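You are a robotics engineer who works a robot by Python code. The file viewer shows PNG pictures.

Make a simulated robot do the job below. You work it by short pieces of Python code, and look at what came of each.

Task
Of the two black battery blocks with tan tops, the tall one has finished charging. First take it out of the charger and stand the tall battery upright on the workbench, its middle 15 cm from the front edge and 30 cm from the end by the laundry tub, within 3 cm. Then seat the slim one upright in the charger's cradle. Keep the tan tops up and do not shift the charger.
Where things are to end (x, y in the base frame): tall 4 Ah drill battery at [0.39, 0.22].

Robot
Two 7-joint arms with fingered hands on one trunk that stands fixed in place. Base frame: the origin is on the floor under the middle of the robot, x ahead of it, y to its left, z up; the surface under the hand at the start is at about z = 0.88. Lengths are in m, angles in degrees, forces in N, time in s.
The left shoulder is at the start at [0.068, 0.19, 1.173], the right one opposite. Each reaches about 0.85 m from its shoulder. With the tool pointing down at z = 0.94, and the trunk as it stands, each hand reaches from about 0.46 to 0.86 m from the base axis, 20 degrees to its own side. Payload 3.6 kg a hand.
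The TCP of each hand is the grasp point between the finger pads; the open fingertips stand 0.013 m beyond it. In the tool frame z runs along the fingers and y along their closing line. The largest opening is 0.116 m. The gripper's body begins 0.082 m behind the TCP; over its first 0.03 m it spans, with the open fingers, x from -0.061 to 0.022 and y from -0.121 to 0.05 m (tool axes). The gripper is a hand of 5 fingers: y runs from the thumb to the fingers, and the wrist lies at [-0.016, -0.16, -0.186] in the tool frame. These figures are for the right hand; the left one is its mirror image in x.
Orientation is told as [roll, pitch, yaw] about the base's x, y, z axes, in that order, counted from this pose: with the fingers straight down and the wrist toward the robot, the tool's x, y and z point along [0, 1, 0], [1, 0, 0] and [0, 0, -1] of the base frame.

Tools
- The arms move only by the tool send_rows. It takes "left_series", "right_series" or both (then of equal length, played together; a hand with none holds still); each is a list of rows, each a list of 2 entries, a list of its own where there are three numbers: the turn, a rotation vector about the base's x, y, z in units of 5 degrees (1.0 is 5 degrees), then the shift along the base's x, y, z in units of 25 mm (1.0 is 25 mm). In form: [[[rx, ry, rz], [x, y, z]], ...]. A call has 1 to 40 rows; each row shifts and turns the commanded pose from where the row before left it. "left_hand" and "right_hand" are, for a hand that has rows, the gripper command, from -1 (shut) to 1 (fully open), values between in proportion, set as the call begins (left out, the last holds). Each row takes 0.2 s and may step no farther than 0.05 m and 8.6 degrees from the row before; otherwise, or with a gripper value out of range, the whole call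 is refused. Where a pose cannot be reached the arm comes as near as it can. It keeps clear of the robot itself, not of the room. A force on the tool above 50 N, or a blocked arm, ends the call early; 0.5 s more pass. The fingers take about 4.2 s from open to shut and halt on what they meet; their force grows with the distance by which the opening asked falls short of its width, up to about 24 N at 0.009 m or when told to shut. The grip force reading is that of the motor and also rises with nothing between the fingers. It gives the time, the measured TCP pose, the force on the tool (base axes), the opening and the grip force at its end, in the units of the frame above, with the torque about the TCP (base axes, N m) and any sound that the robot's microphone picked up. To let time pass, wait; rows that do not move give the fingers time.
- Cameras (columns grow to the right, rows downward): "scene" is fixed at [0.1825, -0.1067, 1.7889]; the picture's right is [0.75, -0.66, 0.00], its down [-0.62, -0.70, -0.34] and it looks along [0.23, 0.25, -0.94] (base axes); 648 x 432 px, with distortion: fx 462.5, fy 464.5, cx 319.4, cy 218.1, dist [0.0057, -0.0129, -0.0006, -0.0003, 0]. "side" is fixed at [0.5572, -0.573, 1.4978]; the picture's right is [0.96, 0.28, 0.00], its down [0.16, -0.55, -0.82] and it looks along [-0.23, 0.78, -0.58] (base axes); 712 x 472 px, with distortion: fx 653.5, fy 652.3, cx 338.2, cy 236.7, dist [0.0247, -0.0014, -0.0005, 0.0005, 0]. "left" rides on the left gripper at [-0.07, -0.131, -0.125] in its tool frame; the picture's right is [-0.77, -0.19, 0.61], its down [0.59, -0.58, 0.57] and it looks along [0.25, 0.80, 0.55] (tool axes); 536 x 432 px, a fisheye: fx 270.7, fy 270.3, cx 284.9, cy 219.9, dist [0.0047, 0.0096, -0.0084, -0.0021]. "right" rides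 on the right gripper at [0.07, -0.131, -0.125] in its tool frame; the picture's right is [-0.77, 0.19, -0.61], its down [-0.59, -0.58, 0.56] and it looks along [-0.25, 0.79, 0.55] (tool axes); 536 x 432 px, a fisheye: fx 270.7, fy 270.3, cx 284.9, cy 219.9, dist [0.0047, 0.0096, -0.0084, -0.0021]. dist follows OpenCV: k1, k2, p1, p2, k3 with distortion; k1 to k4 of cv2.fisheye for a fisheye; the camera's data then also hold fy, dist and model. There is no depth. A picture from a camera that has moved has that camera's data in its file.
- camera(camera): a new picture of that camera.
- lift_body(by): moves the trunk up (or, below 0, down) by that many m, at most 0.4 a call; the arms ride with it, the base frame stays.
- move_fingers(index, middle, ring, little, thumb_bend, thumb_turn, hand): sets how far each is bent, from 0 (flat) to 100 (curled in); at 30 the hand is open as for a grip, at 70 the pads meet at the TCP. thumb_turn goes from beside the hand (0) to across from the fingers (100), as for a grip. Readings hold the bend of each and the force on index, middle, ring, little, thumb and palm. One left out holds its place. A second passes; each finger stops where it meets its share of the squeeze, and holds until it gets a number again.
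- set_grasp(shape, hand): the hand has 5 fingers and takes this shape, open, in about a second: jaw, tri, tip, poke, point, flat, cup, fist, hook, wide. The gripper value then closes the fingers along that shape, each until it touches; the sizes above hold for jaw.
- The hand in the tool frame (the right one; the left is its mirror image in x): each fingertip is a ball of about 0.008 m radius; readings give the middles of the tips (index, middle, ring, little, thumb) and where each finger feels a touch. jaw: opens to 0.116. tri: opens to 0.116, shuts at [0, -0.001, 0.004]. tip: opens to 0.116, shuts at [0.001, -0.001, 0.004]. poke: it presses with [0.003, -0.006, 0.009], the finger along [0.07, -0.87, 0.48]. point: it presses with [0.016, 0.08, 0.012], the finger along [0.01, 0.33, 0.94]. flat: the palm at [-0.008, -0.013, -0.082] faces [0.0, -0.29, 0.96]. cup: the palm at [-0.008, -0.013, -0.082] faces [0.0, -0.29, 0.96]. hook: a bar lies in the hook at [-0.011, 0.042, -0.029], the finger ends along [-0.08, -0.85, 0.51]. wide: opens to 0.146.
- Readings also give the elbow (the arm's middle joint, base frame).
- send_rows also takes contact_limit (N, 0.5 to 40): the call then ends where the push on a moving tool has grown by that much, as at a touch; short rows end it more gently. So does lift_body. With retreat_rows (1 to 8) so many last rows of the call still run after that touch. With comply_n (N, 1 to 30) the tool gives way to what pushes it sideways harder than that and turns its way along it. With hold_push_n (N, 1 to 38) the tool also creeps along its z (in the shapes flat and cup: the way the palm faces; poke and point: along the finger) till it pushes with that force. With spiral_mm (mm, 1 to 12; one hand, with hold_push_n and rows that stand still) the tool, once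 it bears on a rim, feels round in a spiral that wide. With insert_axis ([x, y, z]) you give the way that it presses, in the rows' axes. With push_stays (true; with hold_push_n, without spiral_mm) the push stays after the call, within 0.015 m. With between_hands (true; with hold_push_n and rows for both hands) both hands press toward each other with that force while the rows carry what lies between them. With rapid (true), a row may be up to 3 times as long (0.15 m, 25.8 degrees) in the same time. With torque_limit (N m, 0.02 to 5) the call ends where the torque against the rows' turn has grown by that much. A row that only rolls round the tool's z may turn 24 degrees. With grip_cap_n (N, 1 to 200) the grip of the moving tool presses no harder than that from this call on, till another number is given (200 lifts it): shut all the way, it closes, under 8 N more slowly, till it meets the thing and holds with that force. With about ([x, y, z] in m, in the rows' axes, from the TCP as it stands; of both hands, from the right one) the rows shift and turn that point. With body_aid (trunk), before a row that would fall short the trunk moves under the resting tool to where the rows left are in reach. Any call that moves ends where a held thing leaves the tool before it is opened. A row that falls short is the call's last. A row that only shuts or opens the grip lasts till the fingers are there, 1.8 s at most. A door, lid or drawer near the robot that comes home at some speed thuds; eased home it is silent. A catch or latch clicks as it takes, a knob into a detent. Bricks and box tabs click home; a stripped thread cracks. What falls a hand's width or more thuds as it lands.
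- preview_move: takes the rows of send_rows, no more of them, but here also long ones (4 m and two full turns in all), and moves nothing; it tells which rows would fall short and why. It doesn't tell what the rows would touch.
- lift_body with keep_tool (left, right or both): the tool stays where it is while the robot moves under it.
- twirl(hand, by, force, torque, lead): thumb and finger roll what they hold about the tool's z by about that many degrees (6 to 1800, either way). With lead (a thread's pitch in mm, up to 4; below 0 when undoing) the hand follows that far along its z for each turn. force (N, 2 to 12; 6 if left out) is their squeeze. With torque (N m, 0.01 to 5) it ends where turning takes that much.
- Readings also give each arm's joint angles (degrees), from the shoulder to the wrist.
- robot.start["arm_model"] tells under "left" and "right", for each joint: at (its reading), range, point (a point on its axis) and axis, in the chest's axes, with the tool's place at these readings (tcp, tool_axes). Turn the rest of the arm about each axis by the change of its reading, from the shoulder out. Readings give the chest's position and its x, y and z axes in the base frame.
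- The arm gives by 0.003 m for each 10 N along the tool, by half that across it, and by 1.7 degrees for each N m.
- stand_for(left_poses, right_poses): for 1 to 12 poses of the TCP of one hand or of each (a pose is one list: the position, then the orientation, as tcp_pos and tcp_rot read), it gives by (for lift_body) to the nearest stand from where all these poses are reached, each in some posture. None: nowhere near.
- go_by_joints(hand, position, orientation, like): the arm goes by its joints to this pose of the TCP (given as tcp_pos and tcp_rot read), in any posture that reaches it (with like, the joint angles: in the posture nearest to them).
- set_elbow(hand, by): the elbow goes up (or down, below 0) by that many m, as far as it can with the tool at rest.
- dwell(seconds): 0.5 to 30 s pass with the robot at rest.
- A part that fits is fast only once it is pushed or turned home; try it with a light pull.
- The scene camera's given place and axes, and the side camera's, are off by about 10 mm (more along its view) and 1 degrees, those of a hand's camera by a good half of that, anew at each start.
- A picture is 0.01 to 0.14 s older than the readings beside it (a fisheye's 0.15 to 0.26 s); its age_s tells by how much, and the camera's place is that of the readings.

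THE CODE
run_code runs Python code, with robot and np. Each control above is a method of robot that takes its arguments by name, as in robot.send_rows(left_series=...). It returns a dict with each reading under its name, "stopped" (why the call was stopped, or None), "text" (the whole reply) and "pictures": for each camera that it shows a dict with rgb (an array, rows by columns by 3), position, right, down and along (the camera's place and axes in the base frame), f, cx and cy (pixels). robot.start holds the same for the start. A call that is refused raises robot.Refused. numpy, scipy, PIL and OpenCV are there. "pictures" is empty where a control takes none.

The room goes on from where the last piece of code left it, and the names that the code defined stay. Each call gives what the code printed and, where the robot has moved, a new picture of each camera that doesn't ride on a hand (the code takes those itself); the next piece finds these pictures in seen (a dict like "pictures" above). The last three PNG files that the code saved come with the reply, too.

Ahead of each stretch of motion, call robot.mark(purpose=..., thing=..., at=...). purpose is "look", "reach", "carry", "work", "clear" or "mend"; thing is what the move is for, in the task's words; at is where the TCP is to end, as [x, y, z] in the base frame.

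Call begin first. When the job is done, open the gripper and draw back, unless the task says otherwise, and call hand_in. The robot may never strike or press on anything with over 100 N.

Request:
begin()

```text
The code runs in /workdir/runs/start0.
time_s: 0.0
left_tcp_pos: [0.5246, 0.287, 1.1567]
left_tcp_rot: [0.0, 0.0, 0.1]
left_wrist_force: [0.2, 0.0, 0.3]
left_moment: [-0.01, 0.02, 0.02]
left_grip_width: 0.116
left_grasp_force: 0.0
left_shape: jaw
left_bend: [30.0, 30.0, 30.0, 30.0, 30.0, 98.0]
left_finger forces: [0.0, 0.0, 0.0, 0.1, 0.1, 0.1]
left_fingertips: [[-0.0088, 0.0653, 0.0044], [0.0109, 0.066, 0.0054], [0.027, 0.0654, 0.0002], [0.0439, 0.0663, -0.0194], [0.0002, -0.0671, 0.004]]
left_joint angles: [52.3, 61.0, 7.0, 117.8, 58.1, -108.4, 32.8]
left_elbow: [0.2557, 0.4354, 1.1115]
right_tcp_pos: [0.5663, -0.1938, 1.1952]
right_tcp_rot: [0.0, 0.0, 0.1]
right_wrist_force: [-0.3, 0.0, -0.1]
right_moment: [0.0, -0.01, 0.0]
right_grip_width: 0.116
right_grasp_force: 0.1
right_shape: jaw
right_bend: [30.0, 30.0, 30.0, 30.0, 30.0, 98.0]
right_finger forces: [0.1, 0.1, 0.0, 0.1, 0.1, 0.1]
right_fingertips: [[0.0096, 0.0655, 0.0049], [-0.0095, 0.066, 0.0053], [-0.0278, 0.066, 0.0001], [-0.0441, 0.0659, -0.0202], [-0.0003, -0.0665, 0.0038]]
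right_joint angles: [75.0, 60.2, -18.7, 110.4, 58.9, -105.1, 45.9]
right_elbow: [0.309, -0.3958, 1.18]
trunk travel left (down, up): [-0.362, 0.401]
chest position: [0.032, 0.0002, 1.1693]
chest axes: [[0.9943, 0.0004, -0.1067], [-0.0004, 1.0, -0.0001], [0.1067, 0.0001, 0.9943]]
at 0 s; pictures: scene, side
```

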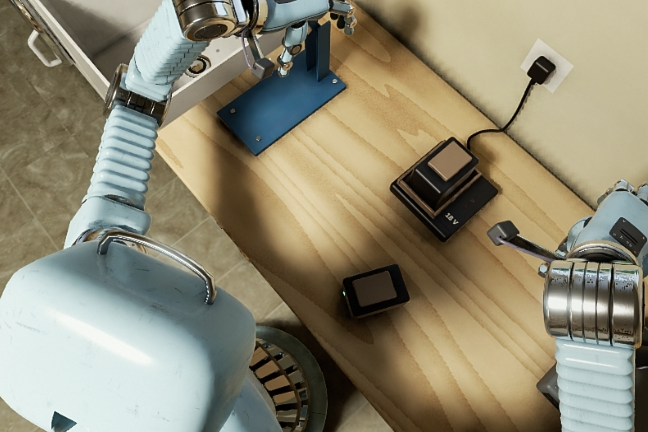

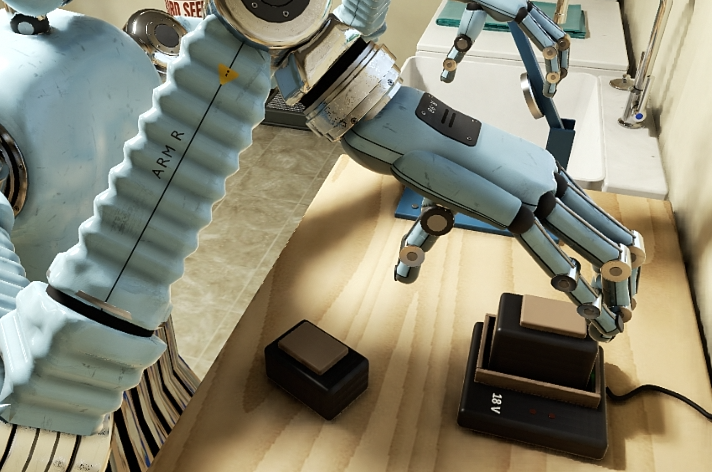

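```python
import numpy as np, cv2
from PIL import Image
print(robot.start.keys())
print(robot.start['arm_model'])
P={}
for c in ['scene','side','left','right']:
    r=robot.camera(camera=c)
    P[c]=r['pictures'][c]
    print(c,{k:v for k,v in P[c].items() if k!='rgb'})
def save(img,name,s=2,box=None):
    im=Image.fromarray(np.asarray(img).astype(np.uint8))
    if box: im=im.crop(box)
    im=im.resize((int(im.width*s),int(im.height*s)),Image.LANCZOS)
    im.save(name)
save(P['left']['rgb'],'l.png'); save(P['right']['rgb'],'r.png'); save(P['scene']['rgb'],'s.png')
```

```text
dict_keys(['stopped', 'text', 'time_s', 'left_tcp_pos', 'left_tcp_rot', 'left_wrist_force', 'left_moment', 'left_grip_width', 'left_grasp_force', 'left_shape', 'left_bend', 'left_finger forces', 'left_fingertips', 'left_joint angles', 'left_elbow', 'right_tcp_pos', 'right_tcp_rot', 'right_wrist_force', 'right_moment', 'right_grip_width', 'right_grasp_force', 'right_shape', 'right_bend', 'right_finger forces', 'right_fingertips', 'right_joint angles', 'right_elbow', 'trunk travel left (down, up)', 'chest position', 'chest axes', 'pictures', 'arm_model'])
{'left': {'at': [52.31, 60.96, 6.95, 117.83, 58.13, -108.44, 32.84], 'range': [[-66.0, 170.0], [-23.0, 147.0], [-147.0, 147.0], [2.0, 144.0], [-164.0, 164.0], [-115.0, 115.0], [-172.0, 172.0]], 'point': [[0.0196, 0.1245, 0.0001], [0.0355, 0.1902, 0.0076], [0.089, 0.2643, -0.0128], [0.2295, 0.4324, -0.0361], [0.2711, 0.4031, 0.0461], [0.3124, 0.3024, 0.2089], [0.357, 0.3024, 0.1767]], 'axis': [[0.0001, -0.9553, -0.2956], [0.6112, -0.2339, 0.7561], [-0.5715, -0.7914, 0.2172], [0.6176, -0.589, -0.5212], [-0.2111, 0.5143, -0.8312], [-0.3174, -0.8404, -0.4393], [-0.8102, -0.0004, 0.5861]], 'slides': [False, False, False, False, False, False, False], 'tcp':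 [0.4915, 0.2863, 0.0407], 'tool_axes': [[-0.0005, 1.0, -0.0001], [0.9943, 0.0005, 0.1066], [0.1066, 0.0, -0.9943]]}, 'right': {'at': [75.02, 60.21, -18.68, 110.41, 58.86, -105.15, 45.95], 'range': [[-66.0, 170.0], [-23.0, 147.0], [-147.0, 147.0], [2.0, 144.0], [-164.0, 164.0], [-115.0, 115.0], [-172.0, 172.0]], 'point': [[0.0196, -0.1247, 0.0001], [0.039, -0.1883, 0.0143], [0.1051, -0.2545, 0.0163], [0.2726, -0.3952, 0.0429], [0.3132, -0.3457, 0.1153], [0.3486, -0.2097, 0.2517], [0.3932, -0.2096, 0.2195]], 'axis': [[-0.0001, -0.9554, 0.2955], [-0.2582, -0.2854, -0.923], [0.7062, -0.7077, 0.0213], [-0.5418, -0.5209, 0.6597], [0.1808, 0.6942, 0.6967], [0.4223, -0.6945, 0.5825], [0.8101, 0.0009, -0.5863]], 'slides': [False, False, False, False, False, False, False], 'tcp': [0.5276, -0.1933, 0.0835], 'tool_axes': [[-0.0014, 1.0, -0.0003], [0.9943, 0.0014, 0.1064], [0.1064, -0.0002, -0.9943]]}}
scene {'position': array([ 0.1825, -0.1067,  1.7889]), 'right': array([ 0.7476, -0.6642,  0.    ]), 'down': array([-0.6248, -0.7032, -0.3394]), 'along': array([ 0.2254,  0.2537, -0.9407]), 'f': 462.5, 'cx': 319.4, 'cy': 218.1, 'fy': 464.5, 'dist': array([ 0.0057, -0.0129, -0.0006, -0.0003,  0.    ]), 'model': 'radial', 'age_s': 0.041}
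side {'position': array([ 0.5572, -0.573 ,  1.4978]), 'right': array([0.9598, 0.2807, 0.    ]), 'down': array([ 0.1619, -0.5533, -0.8171]), 'along': array([-0.2294,  0.7842, -0.5765]), 'f': 653.5, 'cx': 338.2, 'cy': 236.7, 'fy': 652.3, 'dist': array([ 0.0247, -0.0014, -0.0005,  0.0005,  0.    ]), 'model': 'radial', 'age_s': 0.028}
left {'position': array([0.3945, 0.2163, 1.2837]), 'right': array([-0.1866, -0.7713, -0.6084]), 'down': array([-0.5782,  0.5869, -0.5667]), 'along': array([ 0.7943,  0.246 , -0.5555]), 'f': 270.7, 'cx': 284.9, 'cy': 219.9, 'fy': 270.3, 'dist': array([ 0.0047,  0.0096, -0.0084, -0.0021]), 'model': 'fisheye', 'age_s': 0.178}
right {'position': array([ 0.4347, -0.1231,  1.3211]), 'right': array([ 0.1899, -0.7676,  0.6121]), 'down': array([-0.5764, -0.5918, -0.5634]), 'along': array([ 0.7947, -0.2458, -0.5549]), 'f': 270.7, 'cx': 284.9, 'cy': 219.9, 'fy': 270.3, 'dist': array([ 0.0047,  0.0096, -0.0084, -0.0021]), 'model': 'fisheye', 'age_s': 0.188}
at 0 s; pictures: l.png, r.png, s.png
```

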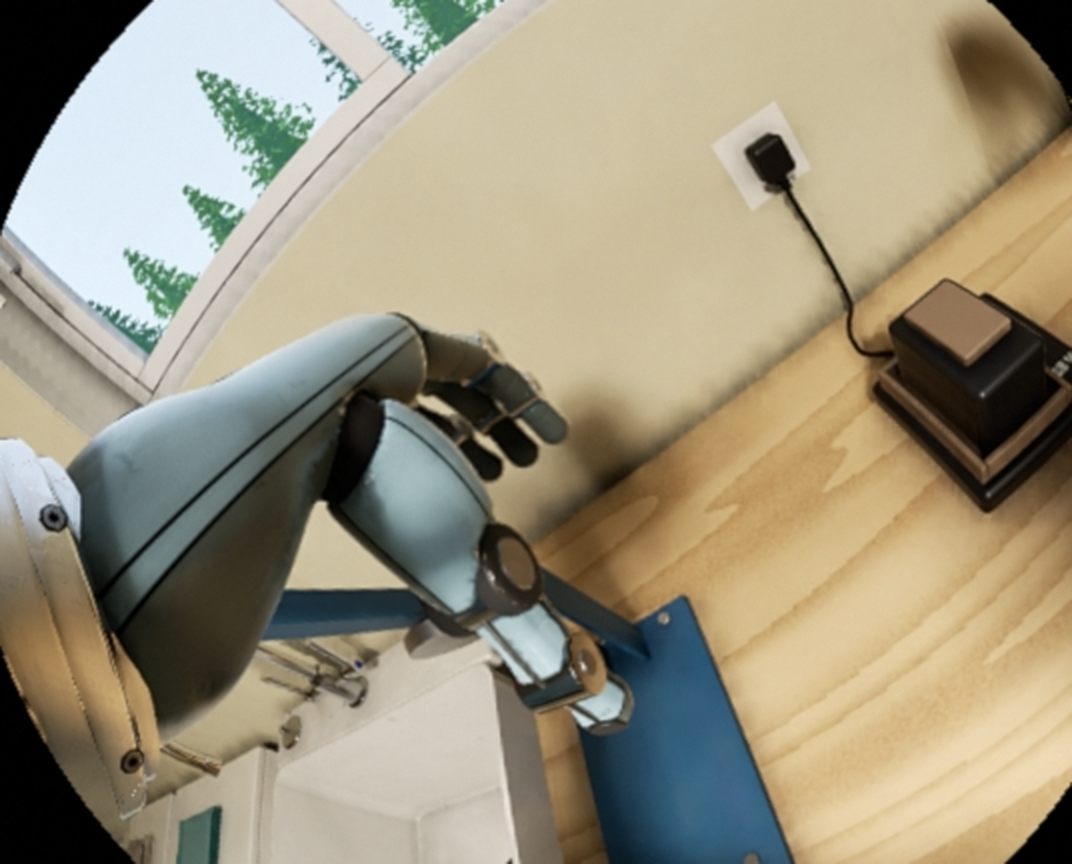

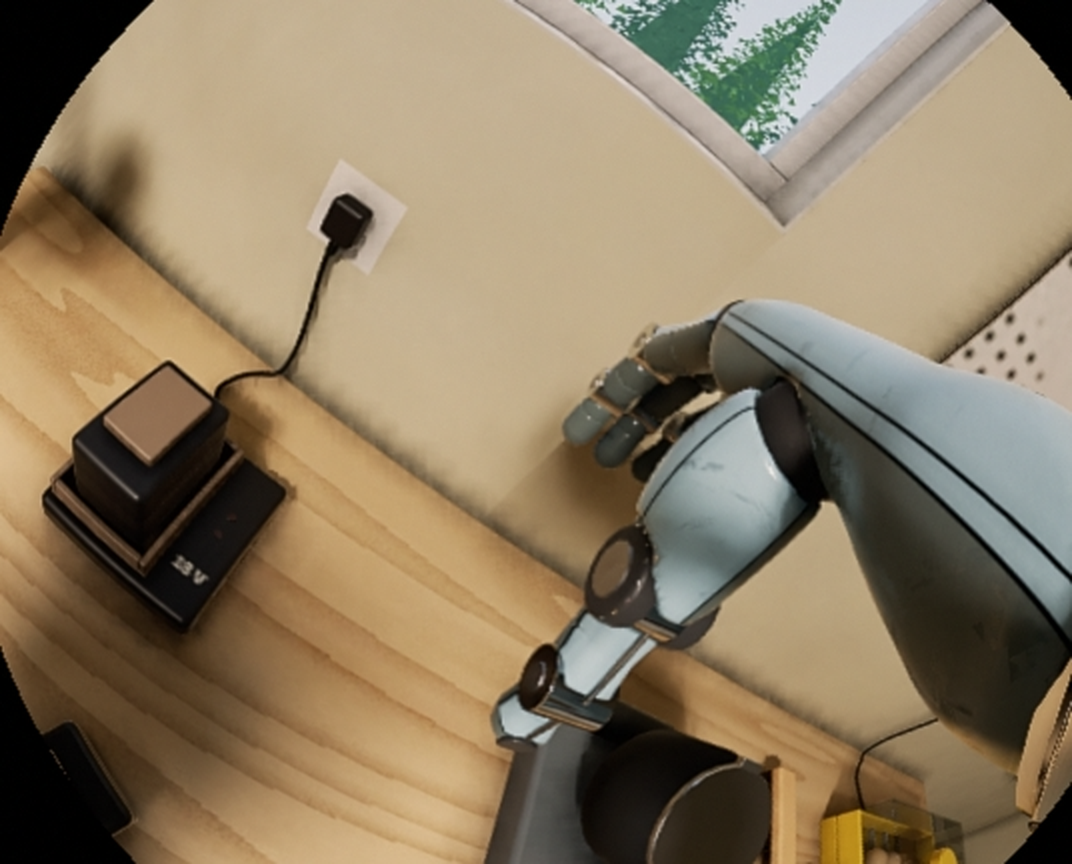

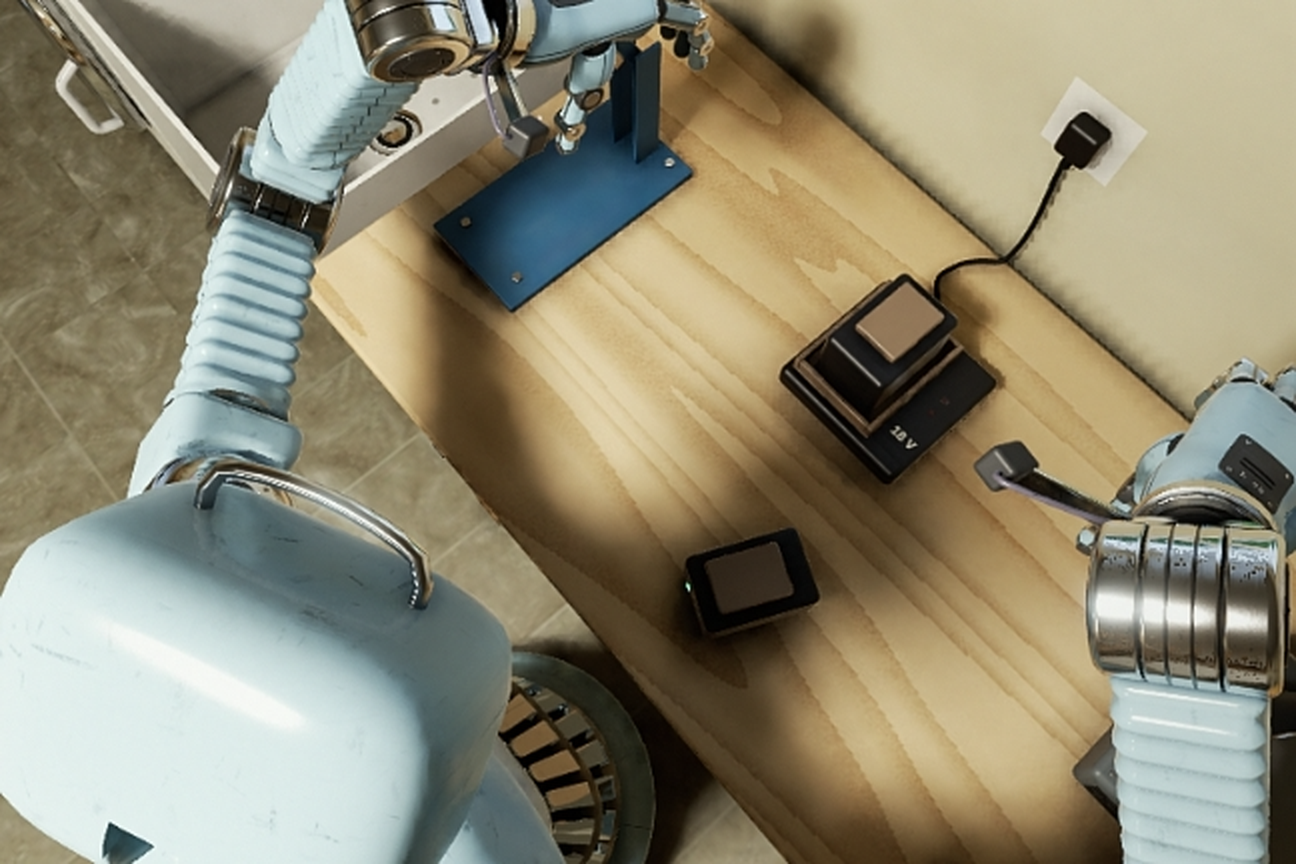

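```python
from PIL import ImageDraw
def avg(c,n=6):
    ims=[robot.camera(camera=c)['pictures'][c] for _ in range(n)]
    p=dict(ims[-1]); p['rgb']=np.mean([i['rgb'].astype(float) for i in ims],0)
    return p
A={c:avg(c) for c in ['scene','side','left','right']}
def crop(p,name,box,s=8,gamma=0.6,grid=10,pts=None,lines=None):
    a=np.clip(np.asarray(p['rgb'],float),0,255)
    a=(255*(a/255)**gamma).astype(np.uint8)
    im=Image.fromarray(a).crop(box)
    im=im.resize((im.width*s,im.height*s),Image.BICUBIC)
    d=ImageDraw.Draw(im)
    f=lambda u,v:((u-box[0]+.5)*s,(v-box[1]+.5)*s)
    if grid:
        for u in range((box[0]//grid+1)*grid,box[2],grid):
            x=f(u,0)[0]; d.line([(x,0),(x,8)],fill=(255,0,0)); d.text((x-8,10),str(u),fill=(255,0,0))
            for v in range((box[1]//grid+1)*grid,box[3],grid):
                y=f(0,v)[1]; d.ellipse([x-1,y-1,x+1,y+1],fill=(0,255,255))
        for v in range((box[1]//grid+1)*grid,box[3],grid):
            y=f(0,v)[1]; d.line([(0,y),(8,y)],fill=(255,0,0)); d.text((10,y-5),str(v),fill=(255,0,0))
    if pts is not None:
        for q in pts:
            x,y=f(*q); d.ellipse([x-3,y-3,x+3,y+3],outline=(0,255,0))
    if lines is not None:
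        for L,col in lines:
            d.line([f(*q) for q in L],fill=col,width=1)
    im.save(name)
crop(A['scene'],'a.png',(380,125,510,250),8)
crop(A['side'],'b.png',(445,280,625,470),6)
crop(A['right'],'c.png',(10,170,160,325),7)
```

```text
at 0 s; pictures: a.png, b.png, c.png
```

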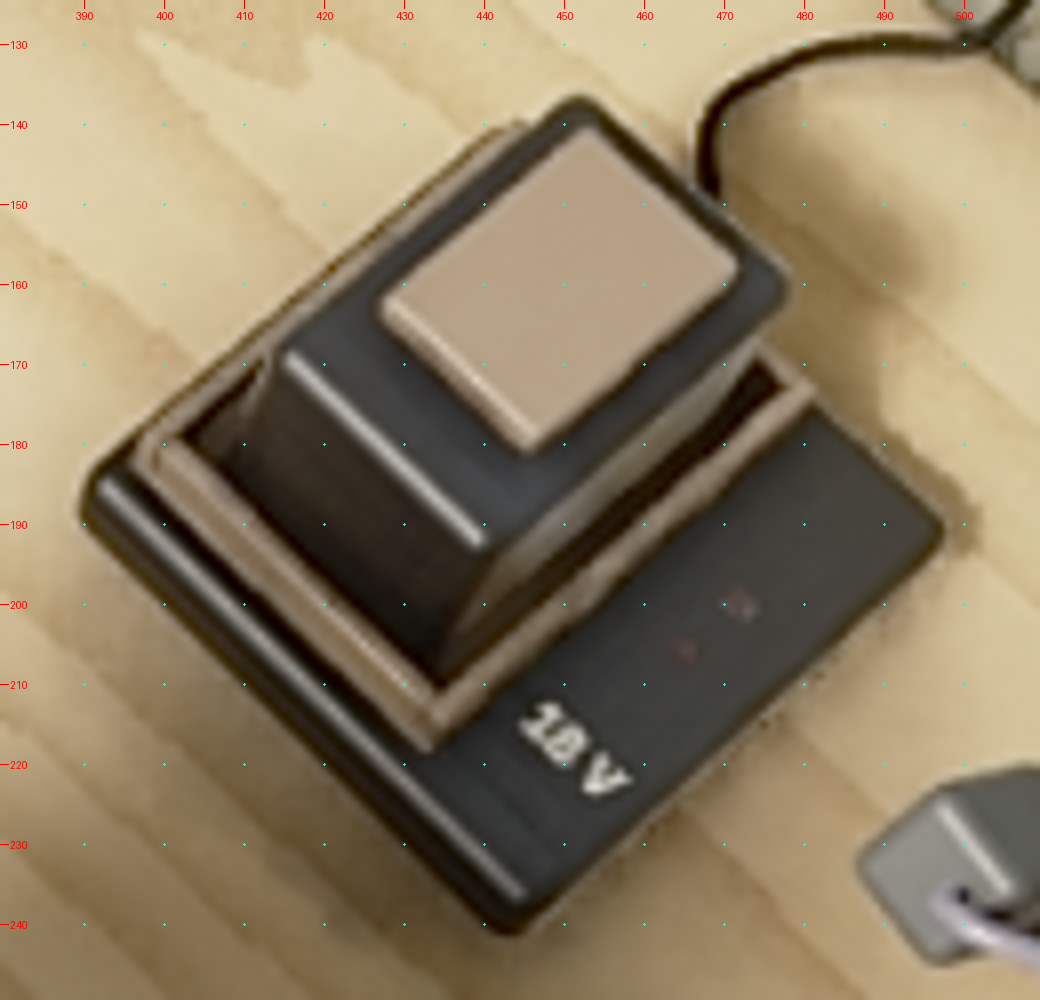

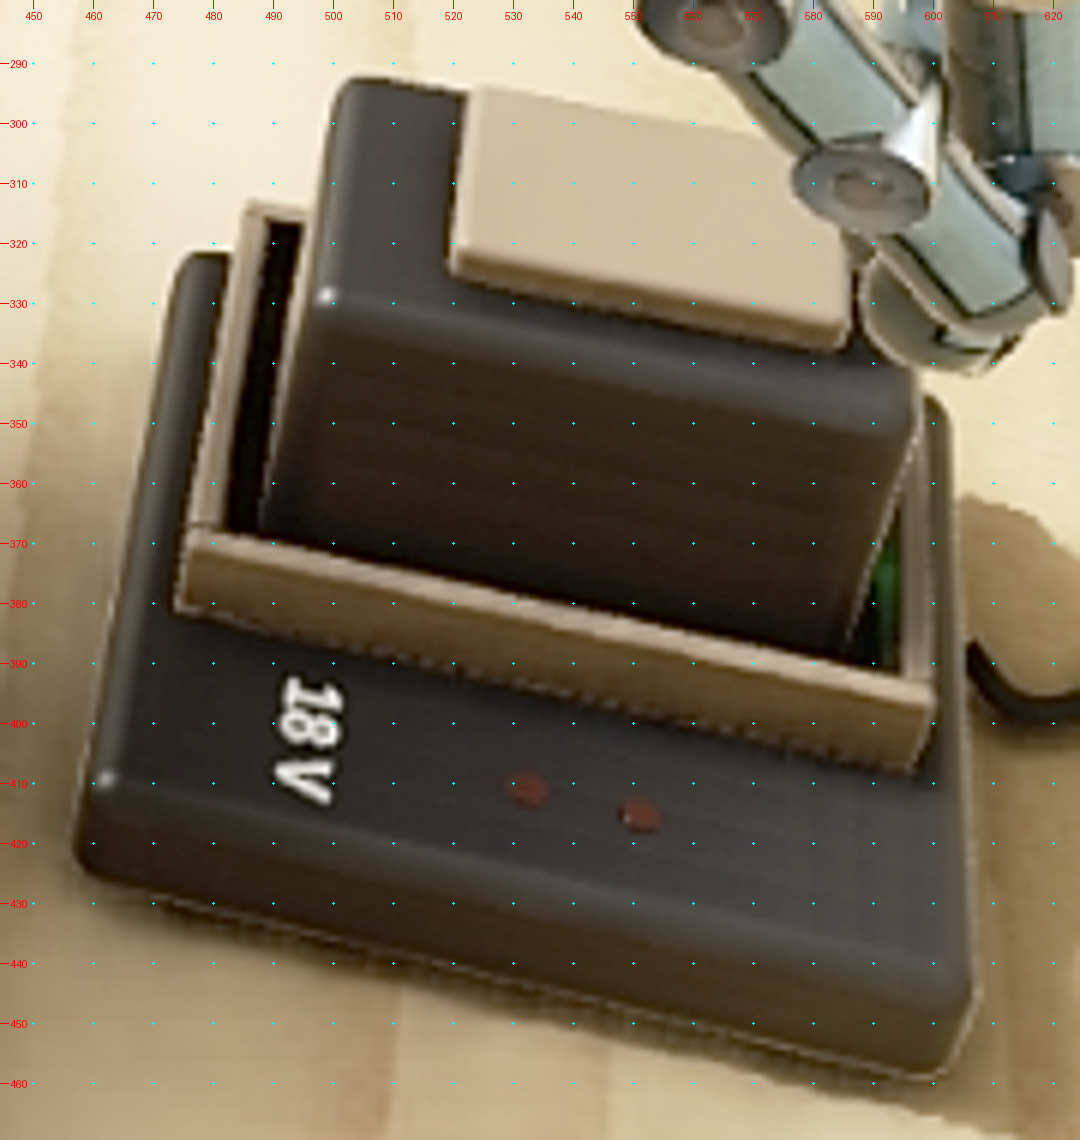

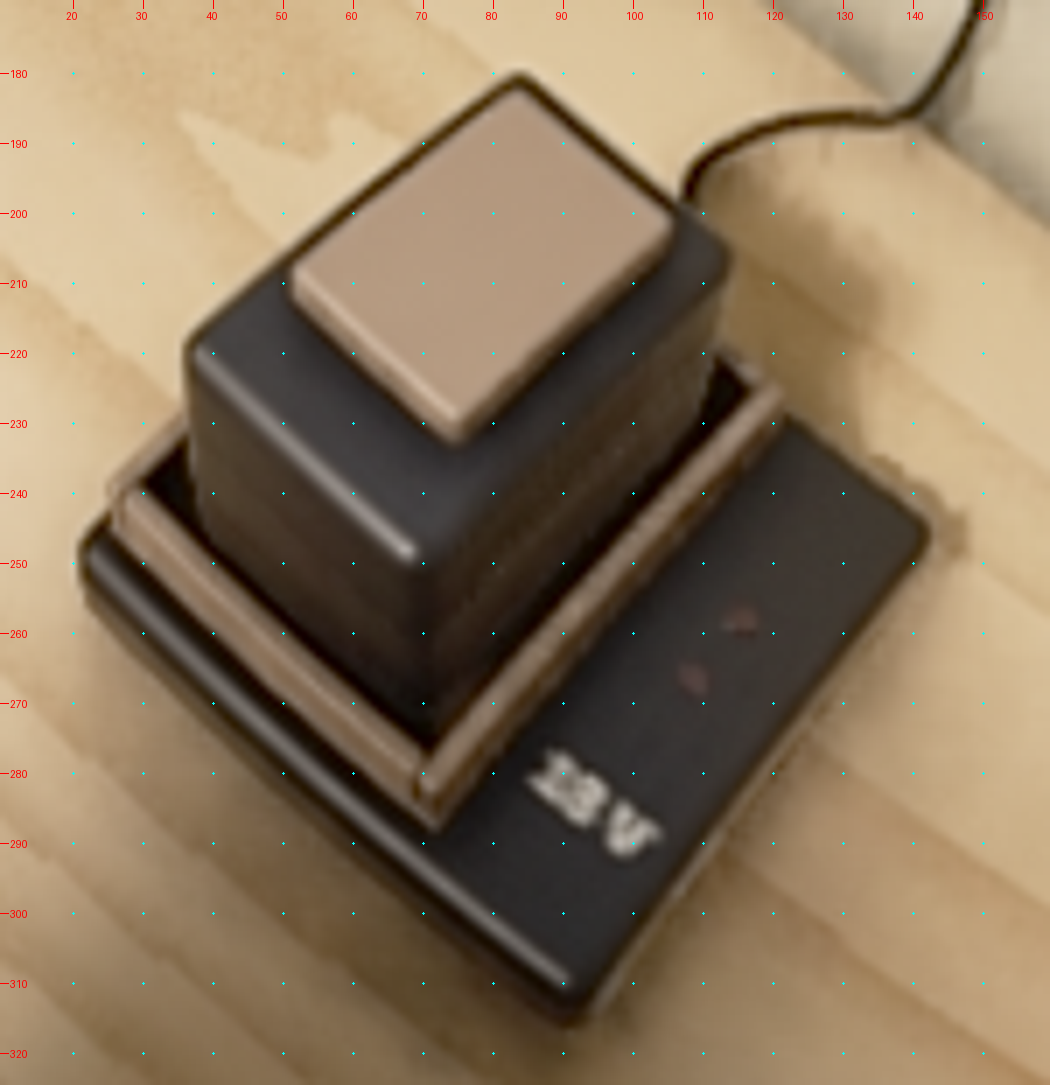

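```python
crop(A['left'],'a.png',(425,130,536,265),8)
crop(A['scene'],'b.png',(330,250,425,330),11,gamma=0.5)
crop(A['side'],'c.png',(255,310,380,430),8,gamma=0.5)
```

```text
at 0 s; pictures: a.png, b.png, c.png
```

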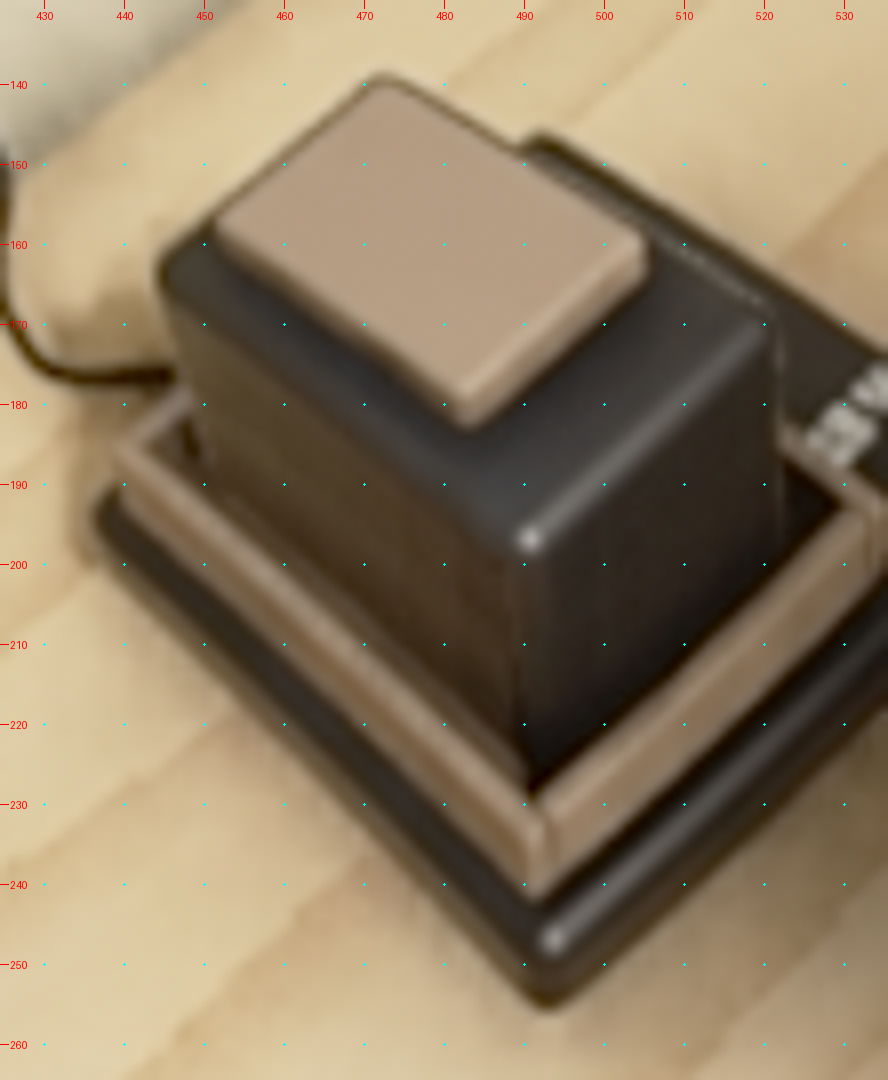

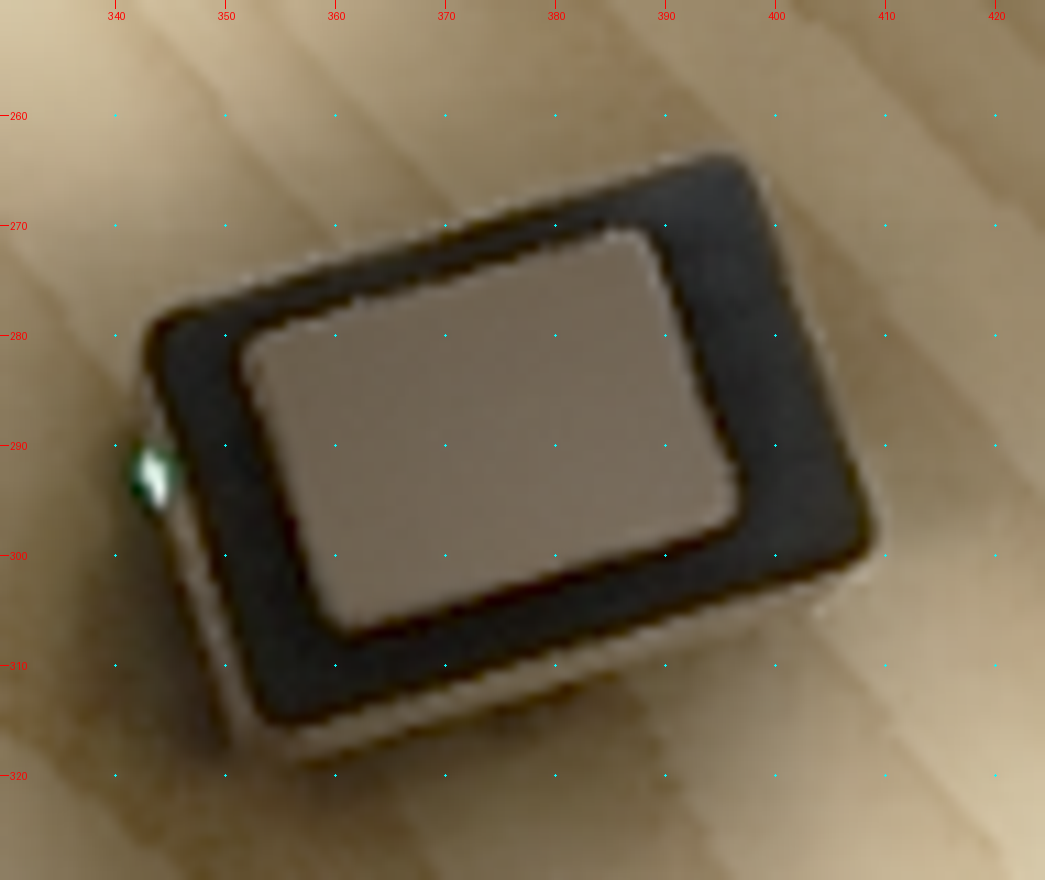

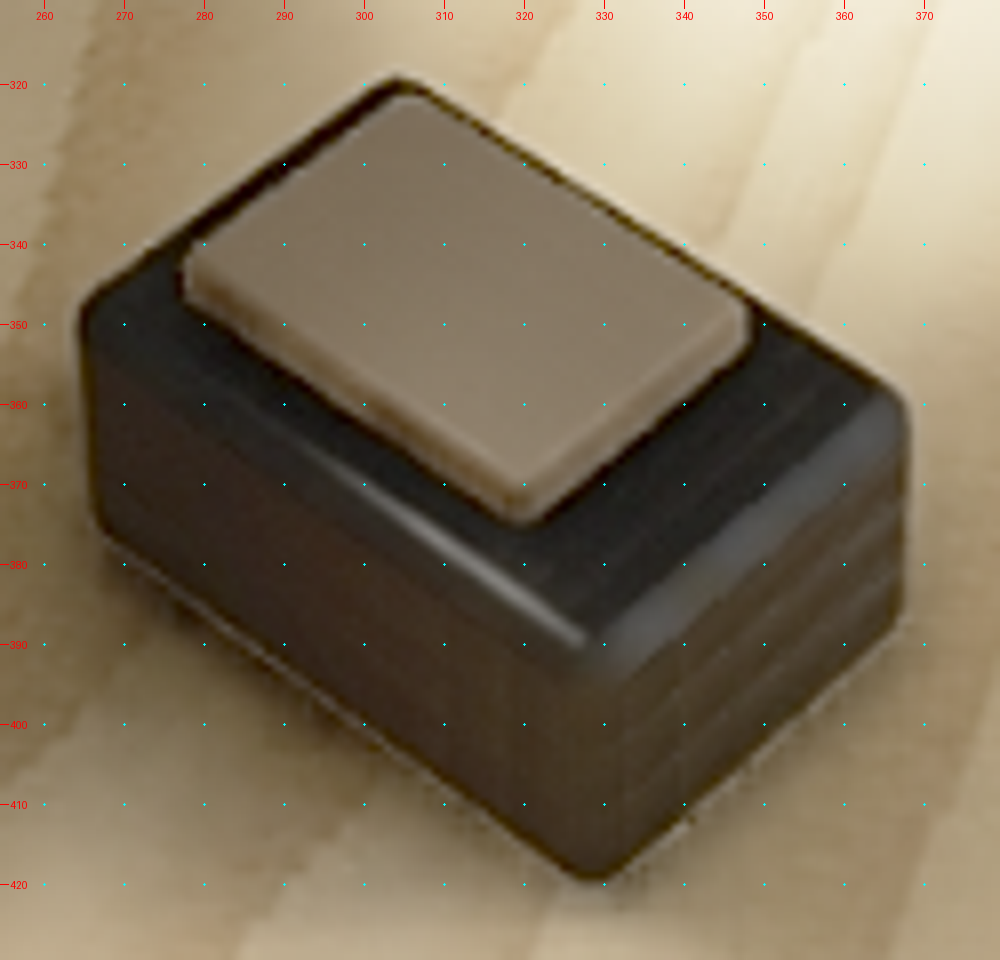

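```python
def multi(items,name):
    ims=[]
    for i,(p,box,s) in enumerate(items):
        crop(p,'/tmp/t.png',box,s,gamma=0.8); ims.append(Image.open('/tmp/t.png').copy())
    W=sum(i.width for i in ims);H=max(i.height for i in ims)
    o=Image.new('RGB',(W,H));x=0
    for i in ims: o.paste(i,(x,0));x+=i.width
    o.save(name)
multi([(A['scene'],(510,30,580,100),7),(A['left'],(345,42,415,112),7),(A['right'],(143,72,213,142),7)],'a.png')
multi([(A['scene'],(205,55,355,165),6),(A['left'],(290,280,400,432),6)],'b.png')
crop(A['side'],'c.png',(330,0,712,260),4,gamma=0.9,grid=20)
```

```text
at 0 s; pictures: t.png, b.png, c.png
```

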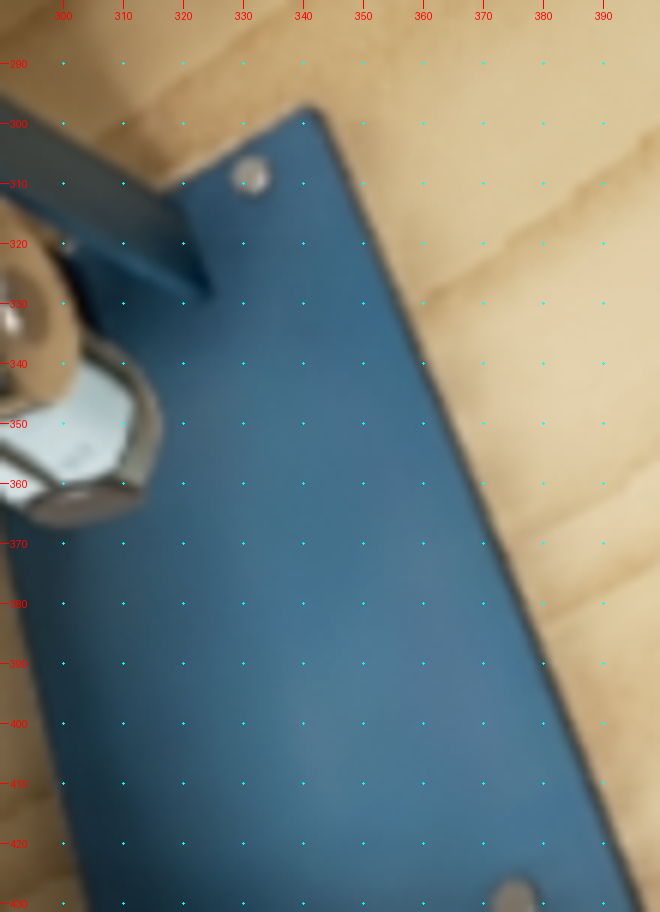

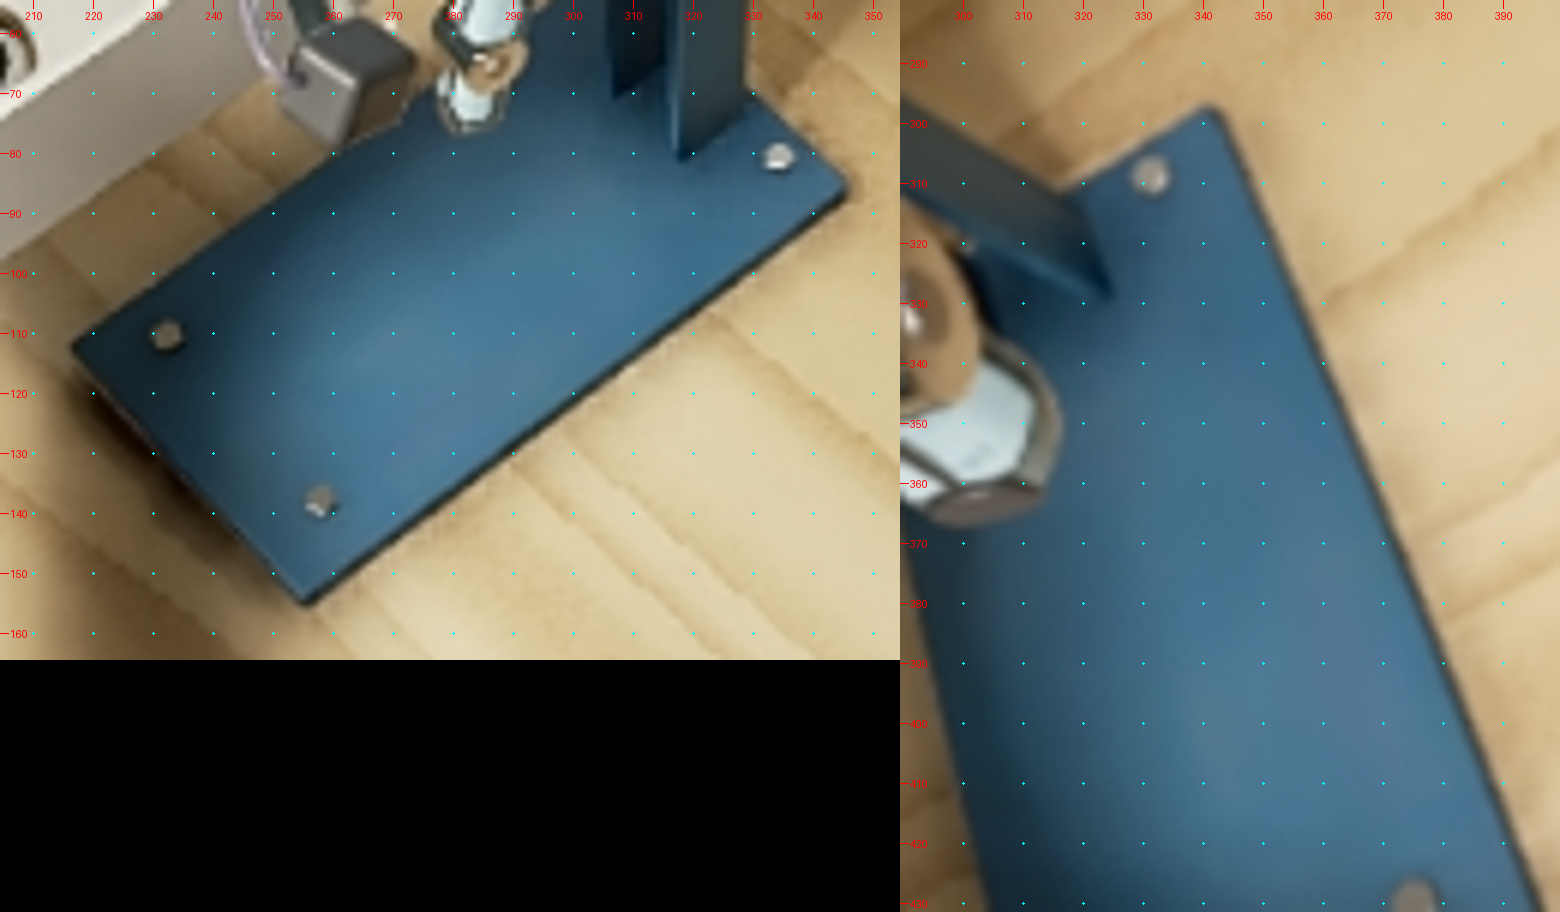

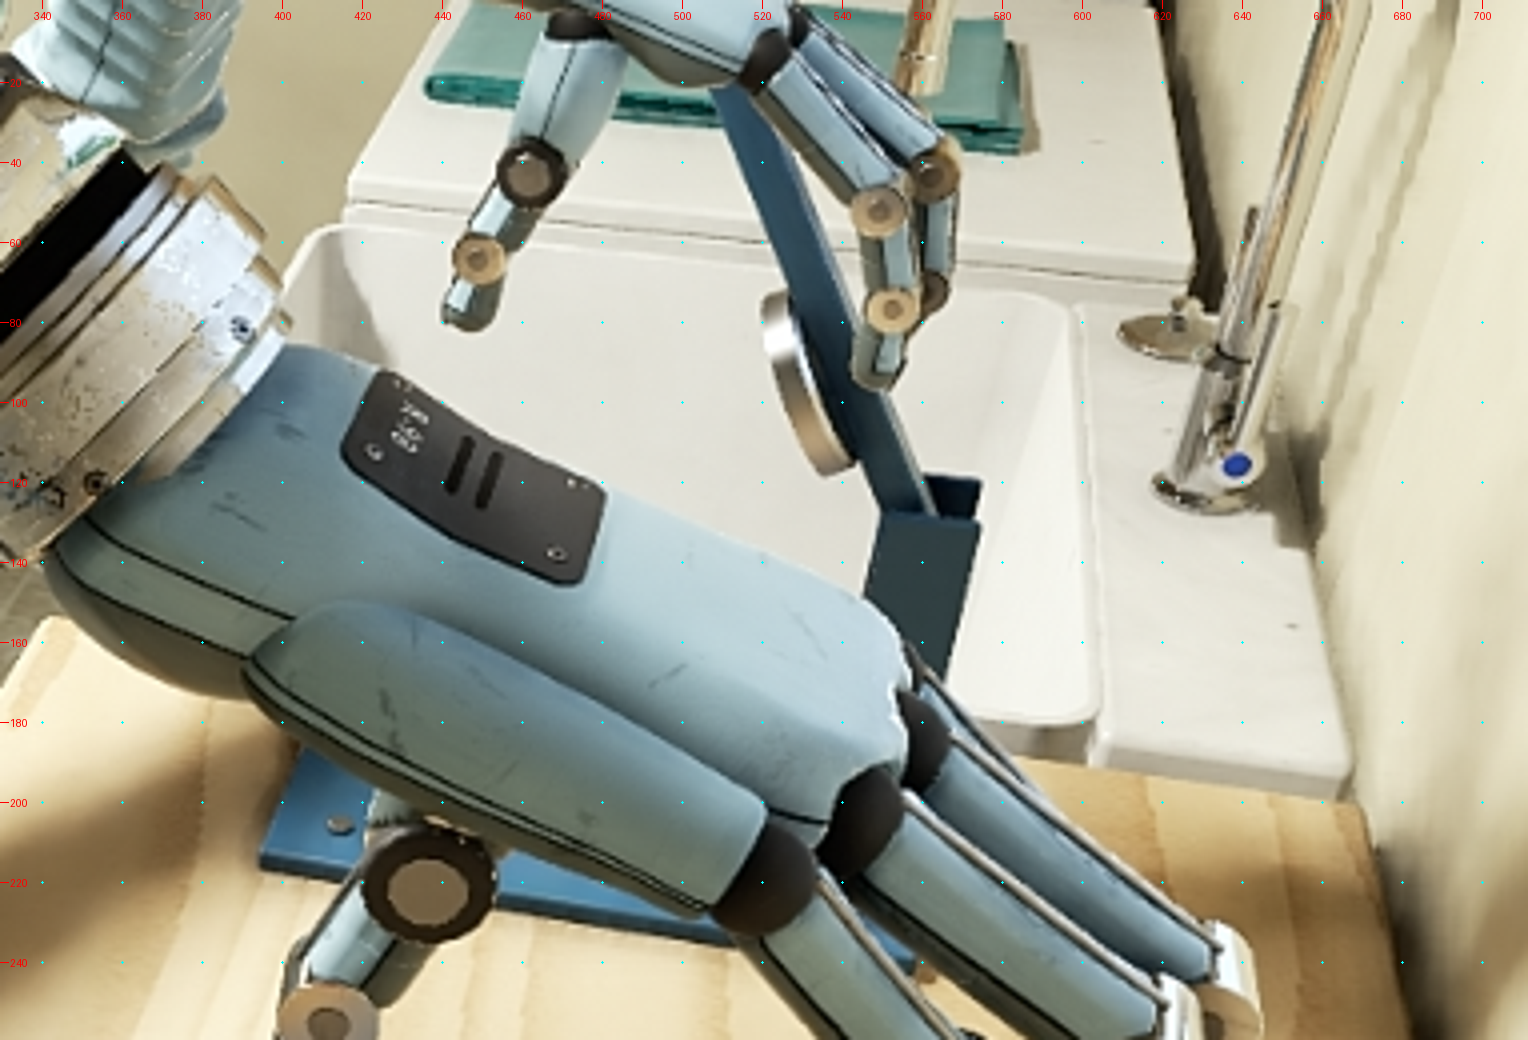

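```python
Image.open('a.png').save('a2.png')
crop(A['side'],'b.png',(370,190,680,360),5,gamma=0.9,grid=10)
crop(A['scene'],'c.png',(140,0,400,200),5,gamma=0.9,grid=10)
```

```text
at 0 s; pictures: a2.png, b.png, c.png
```

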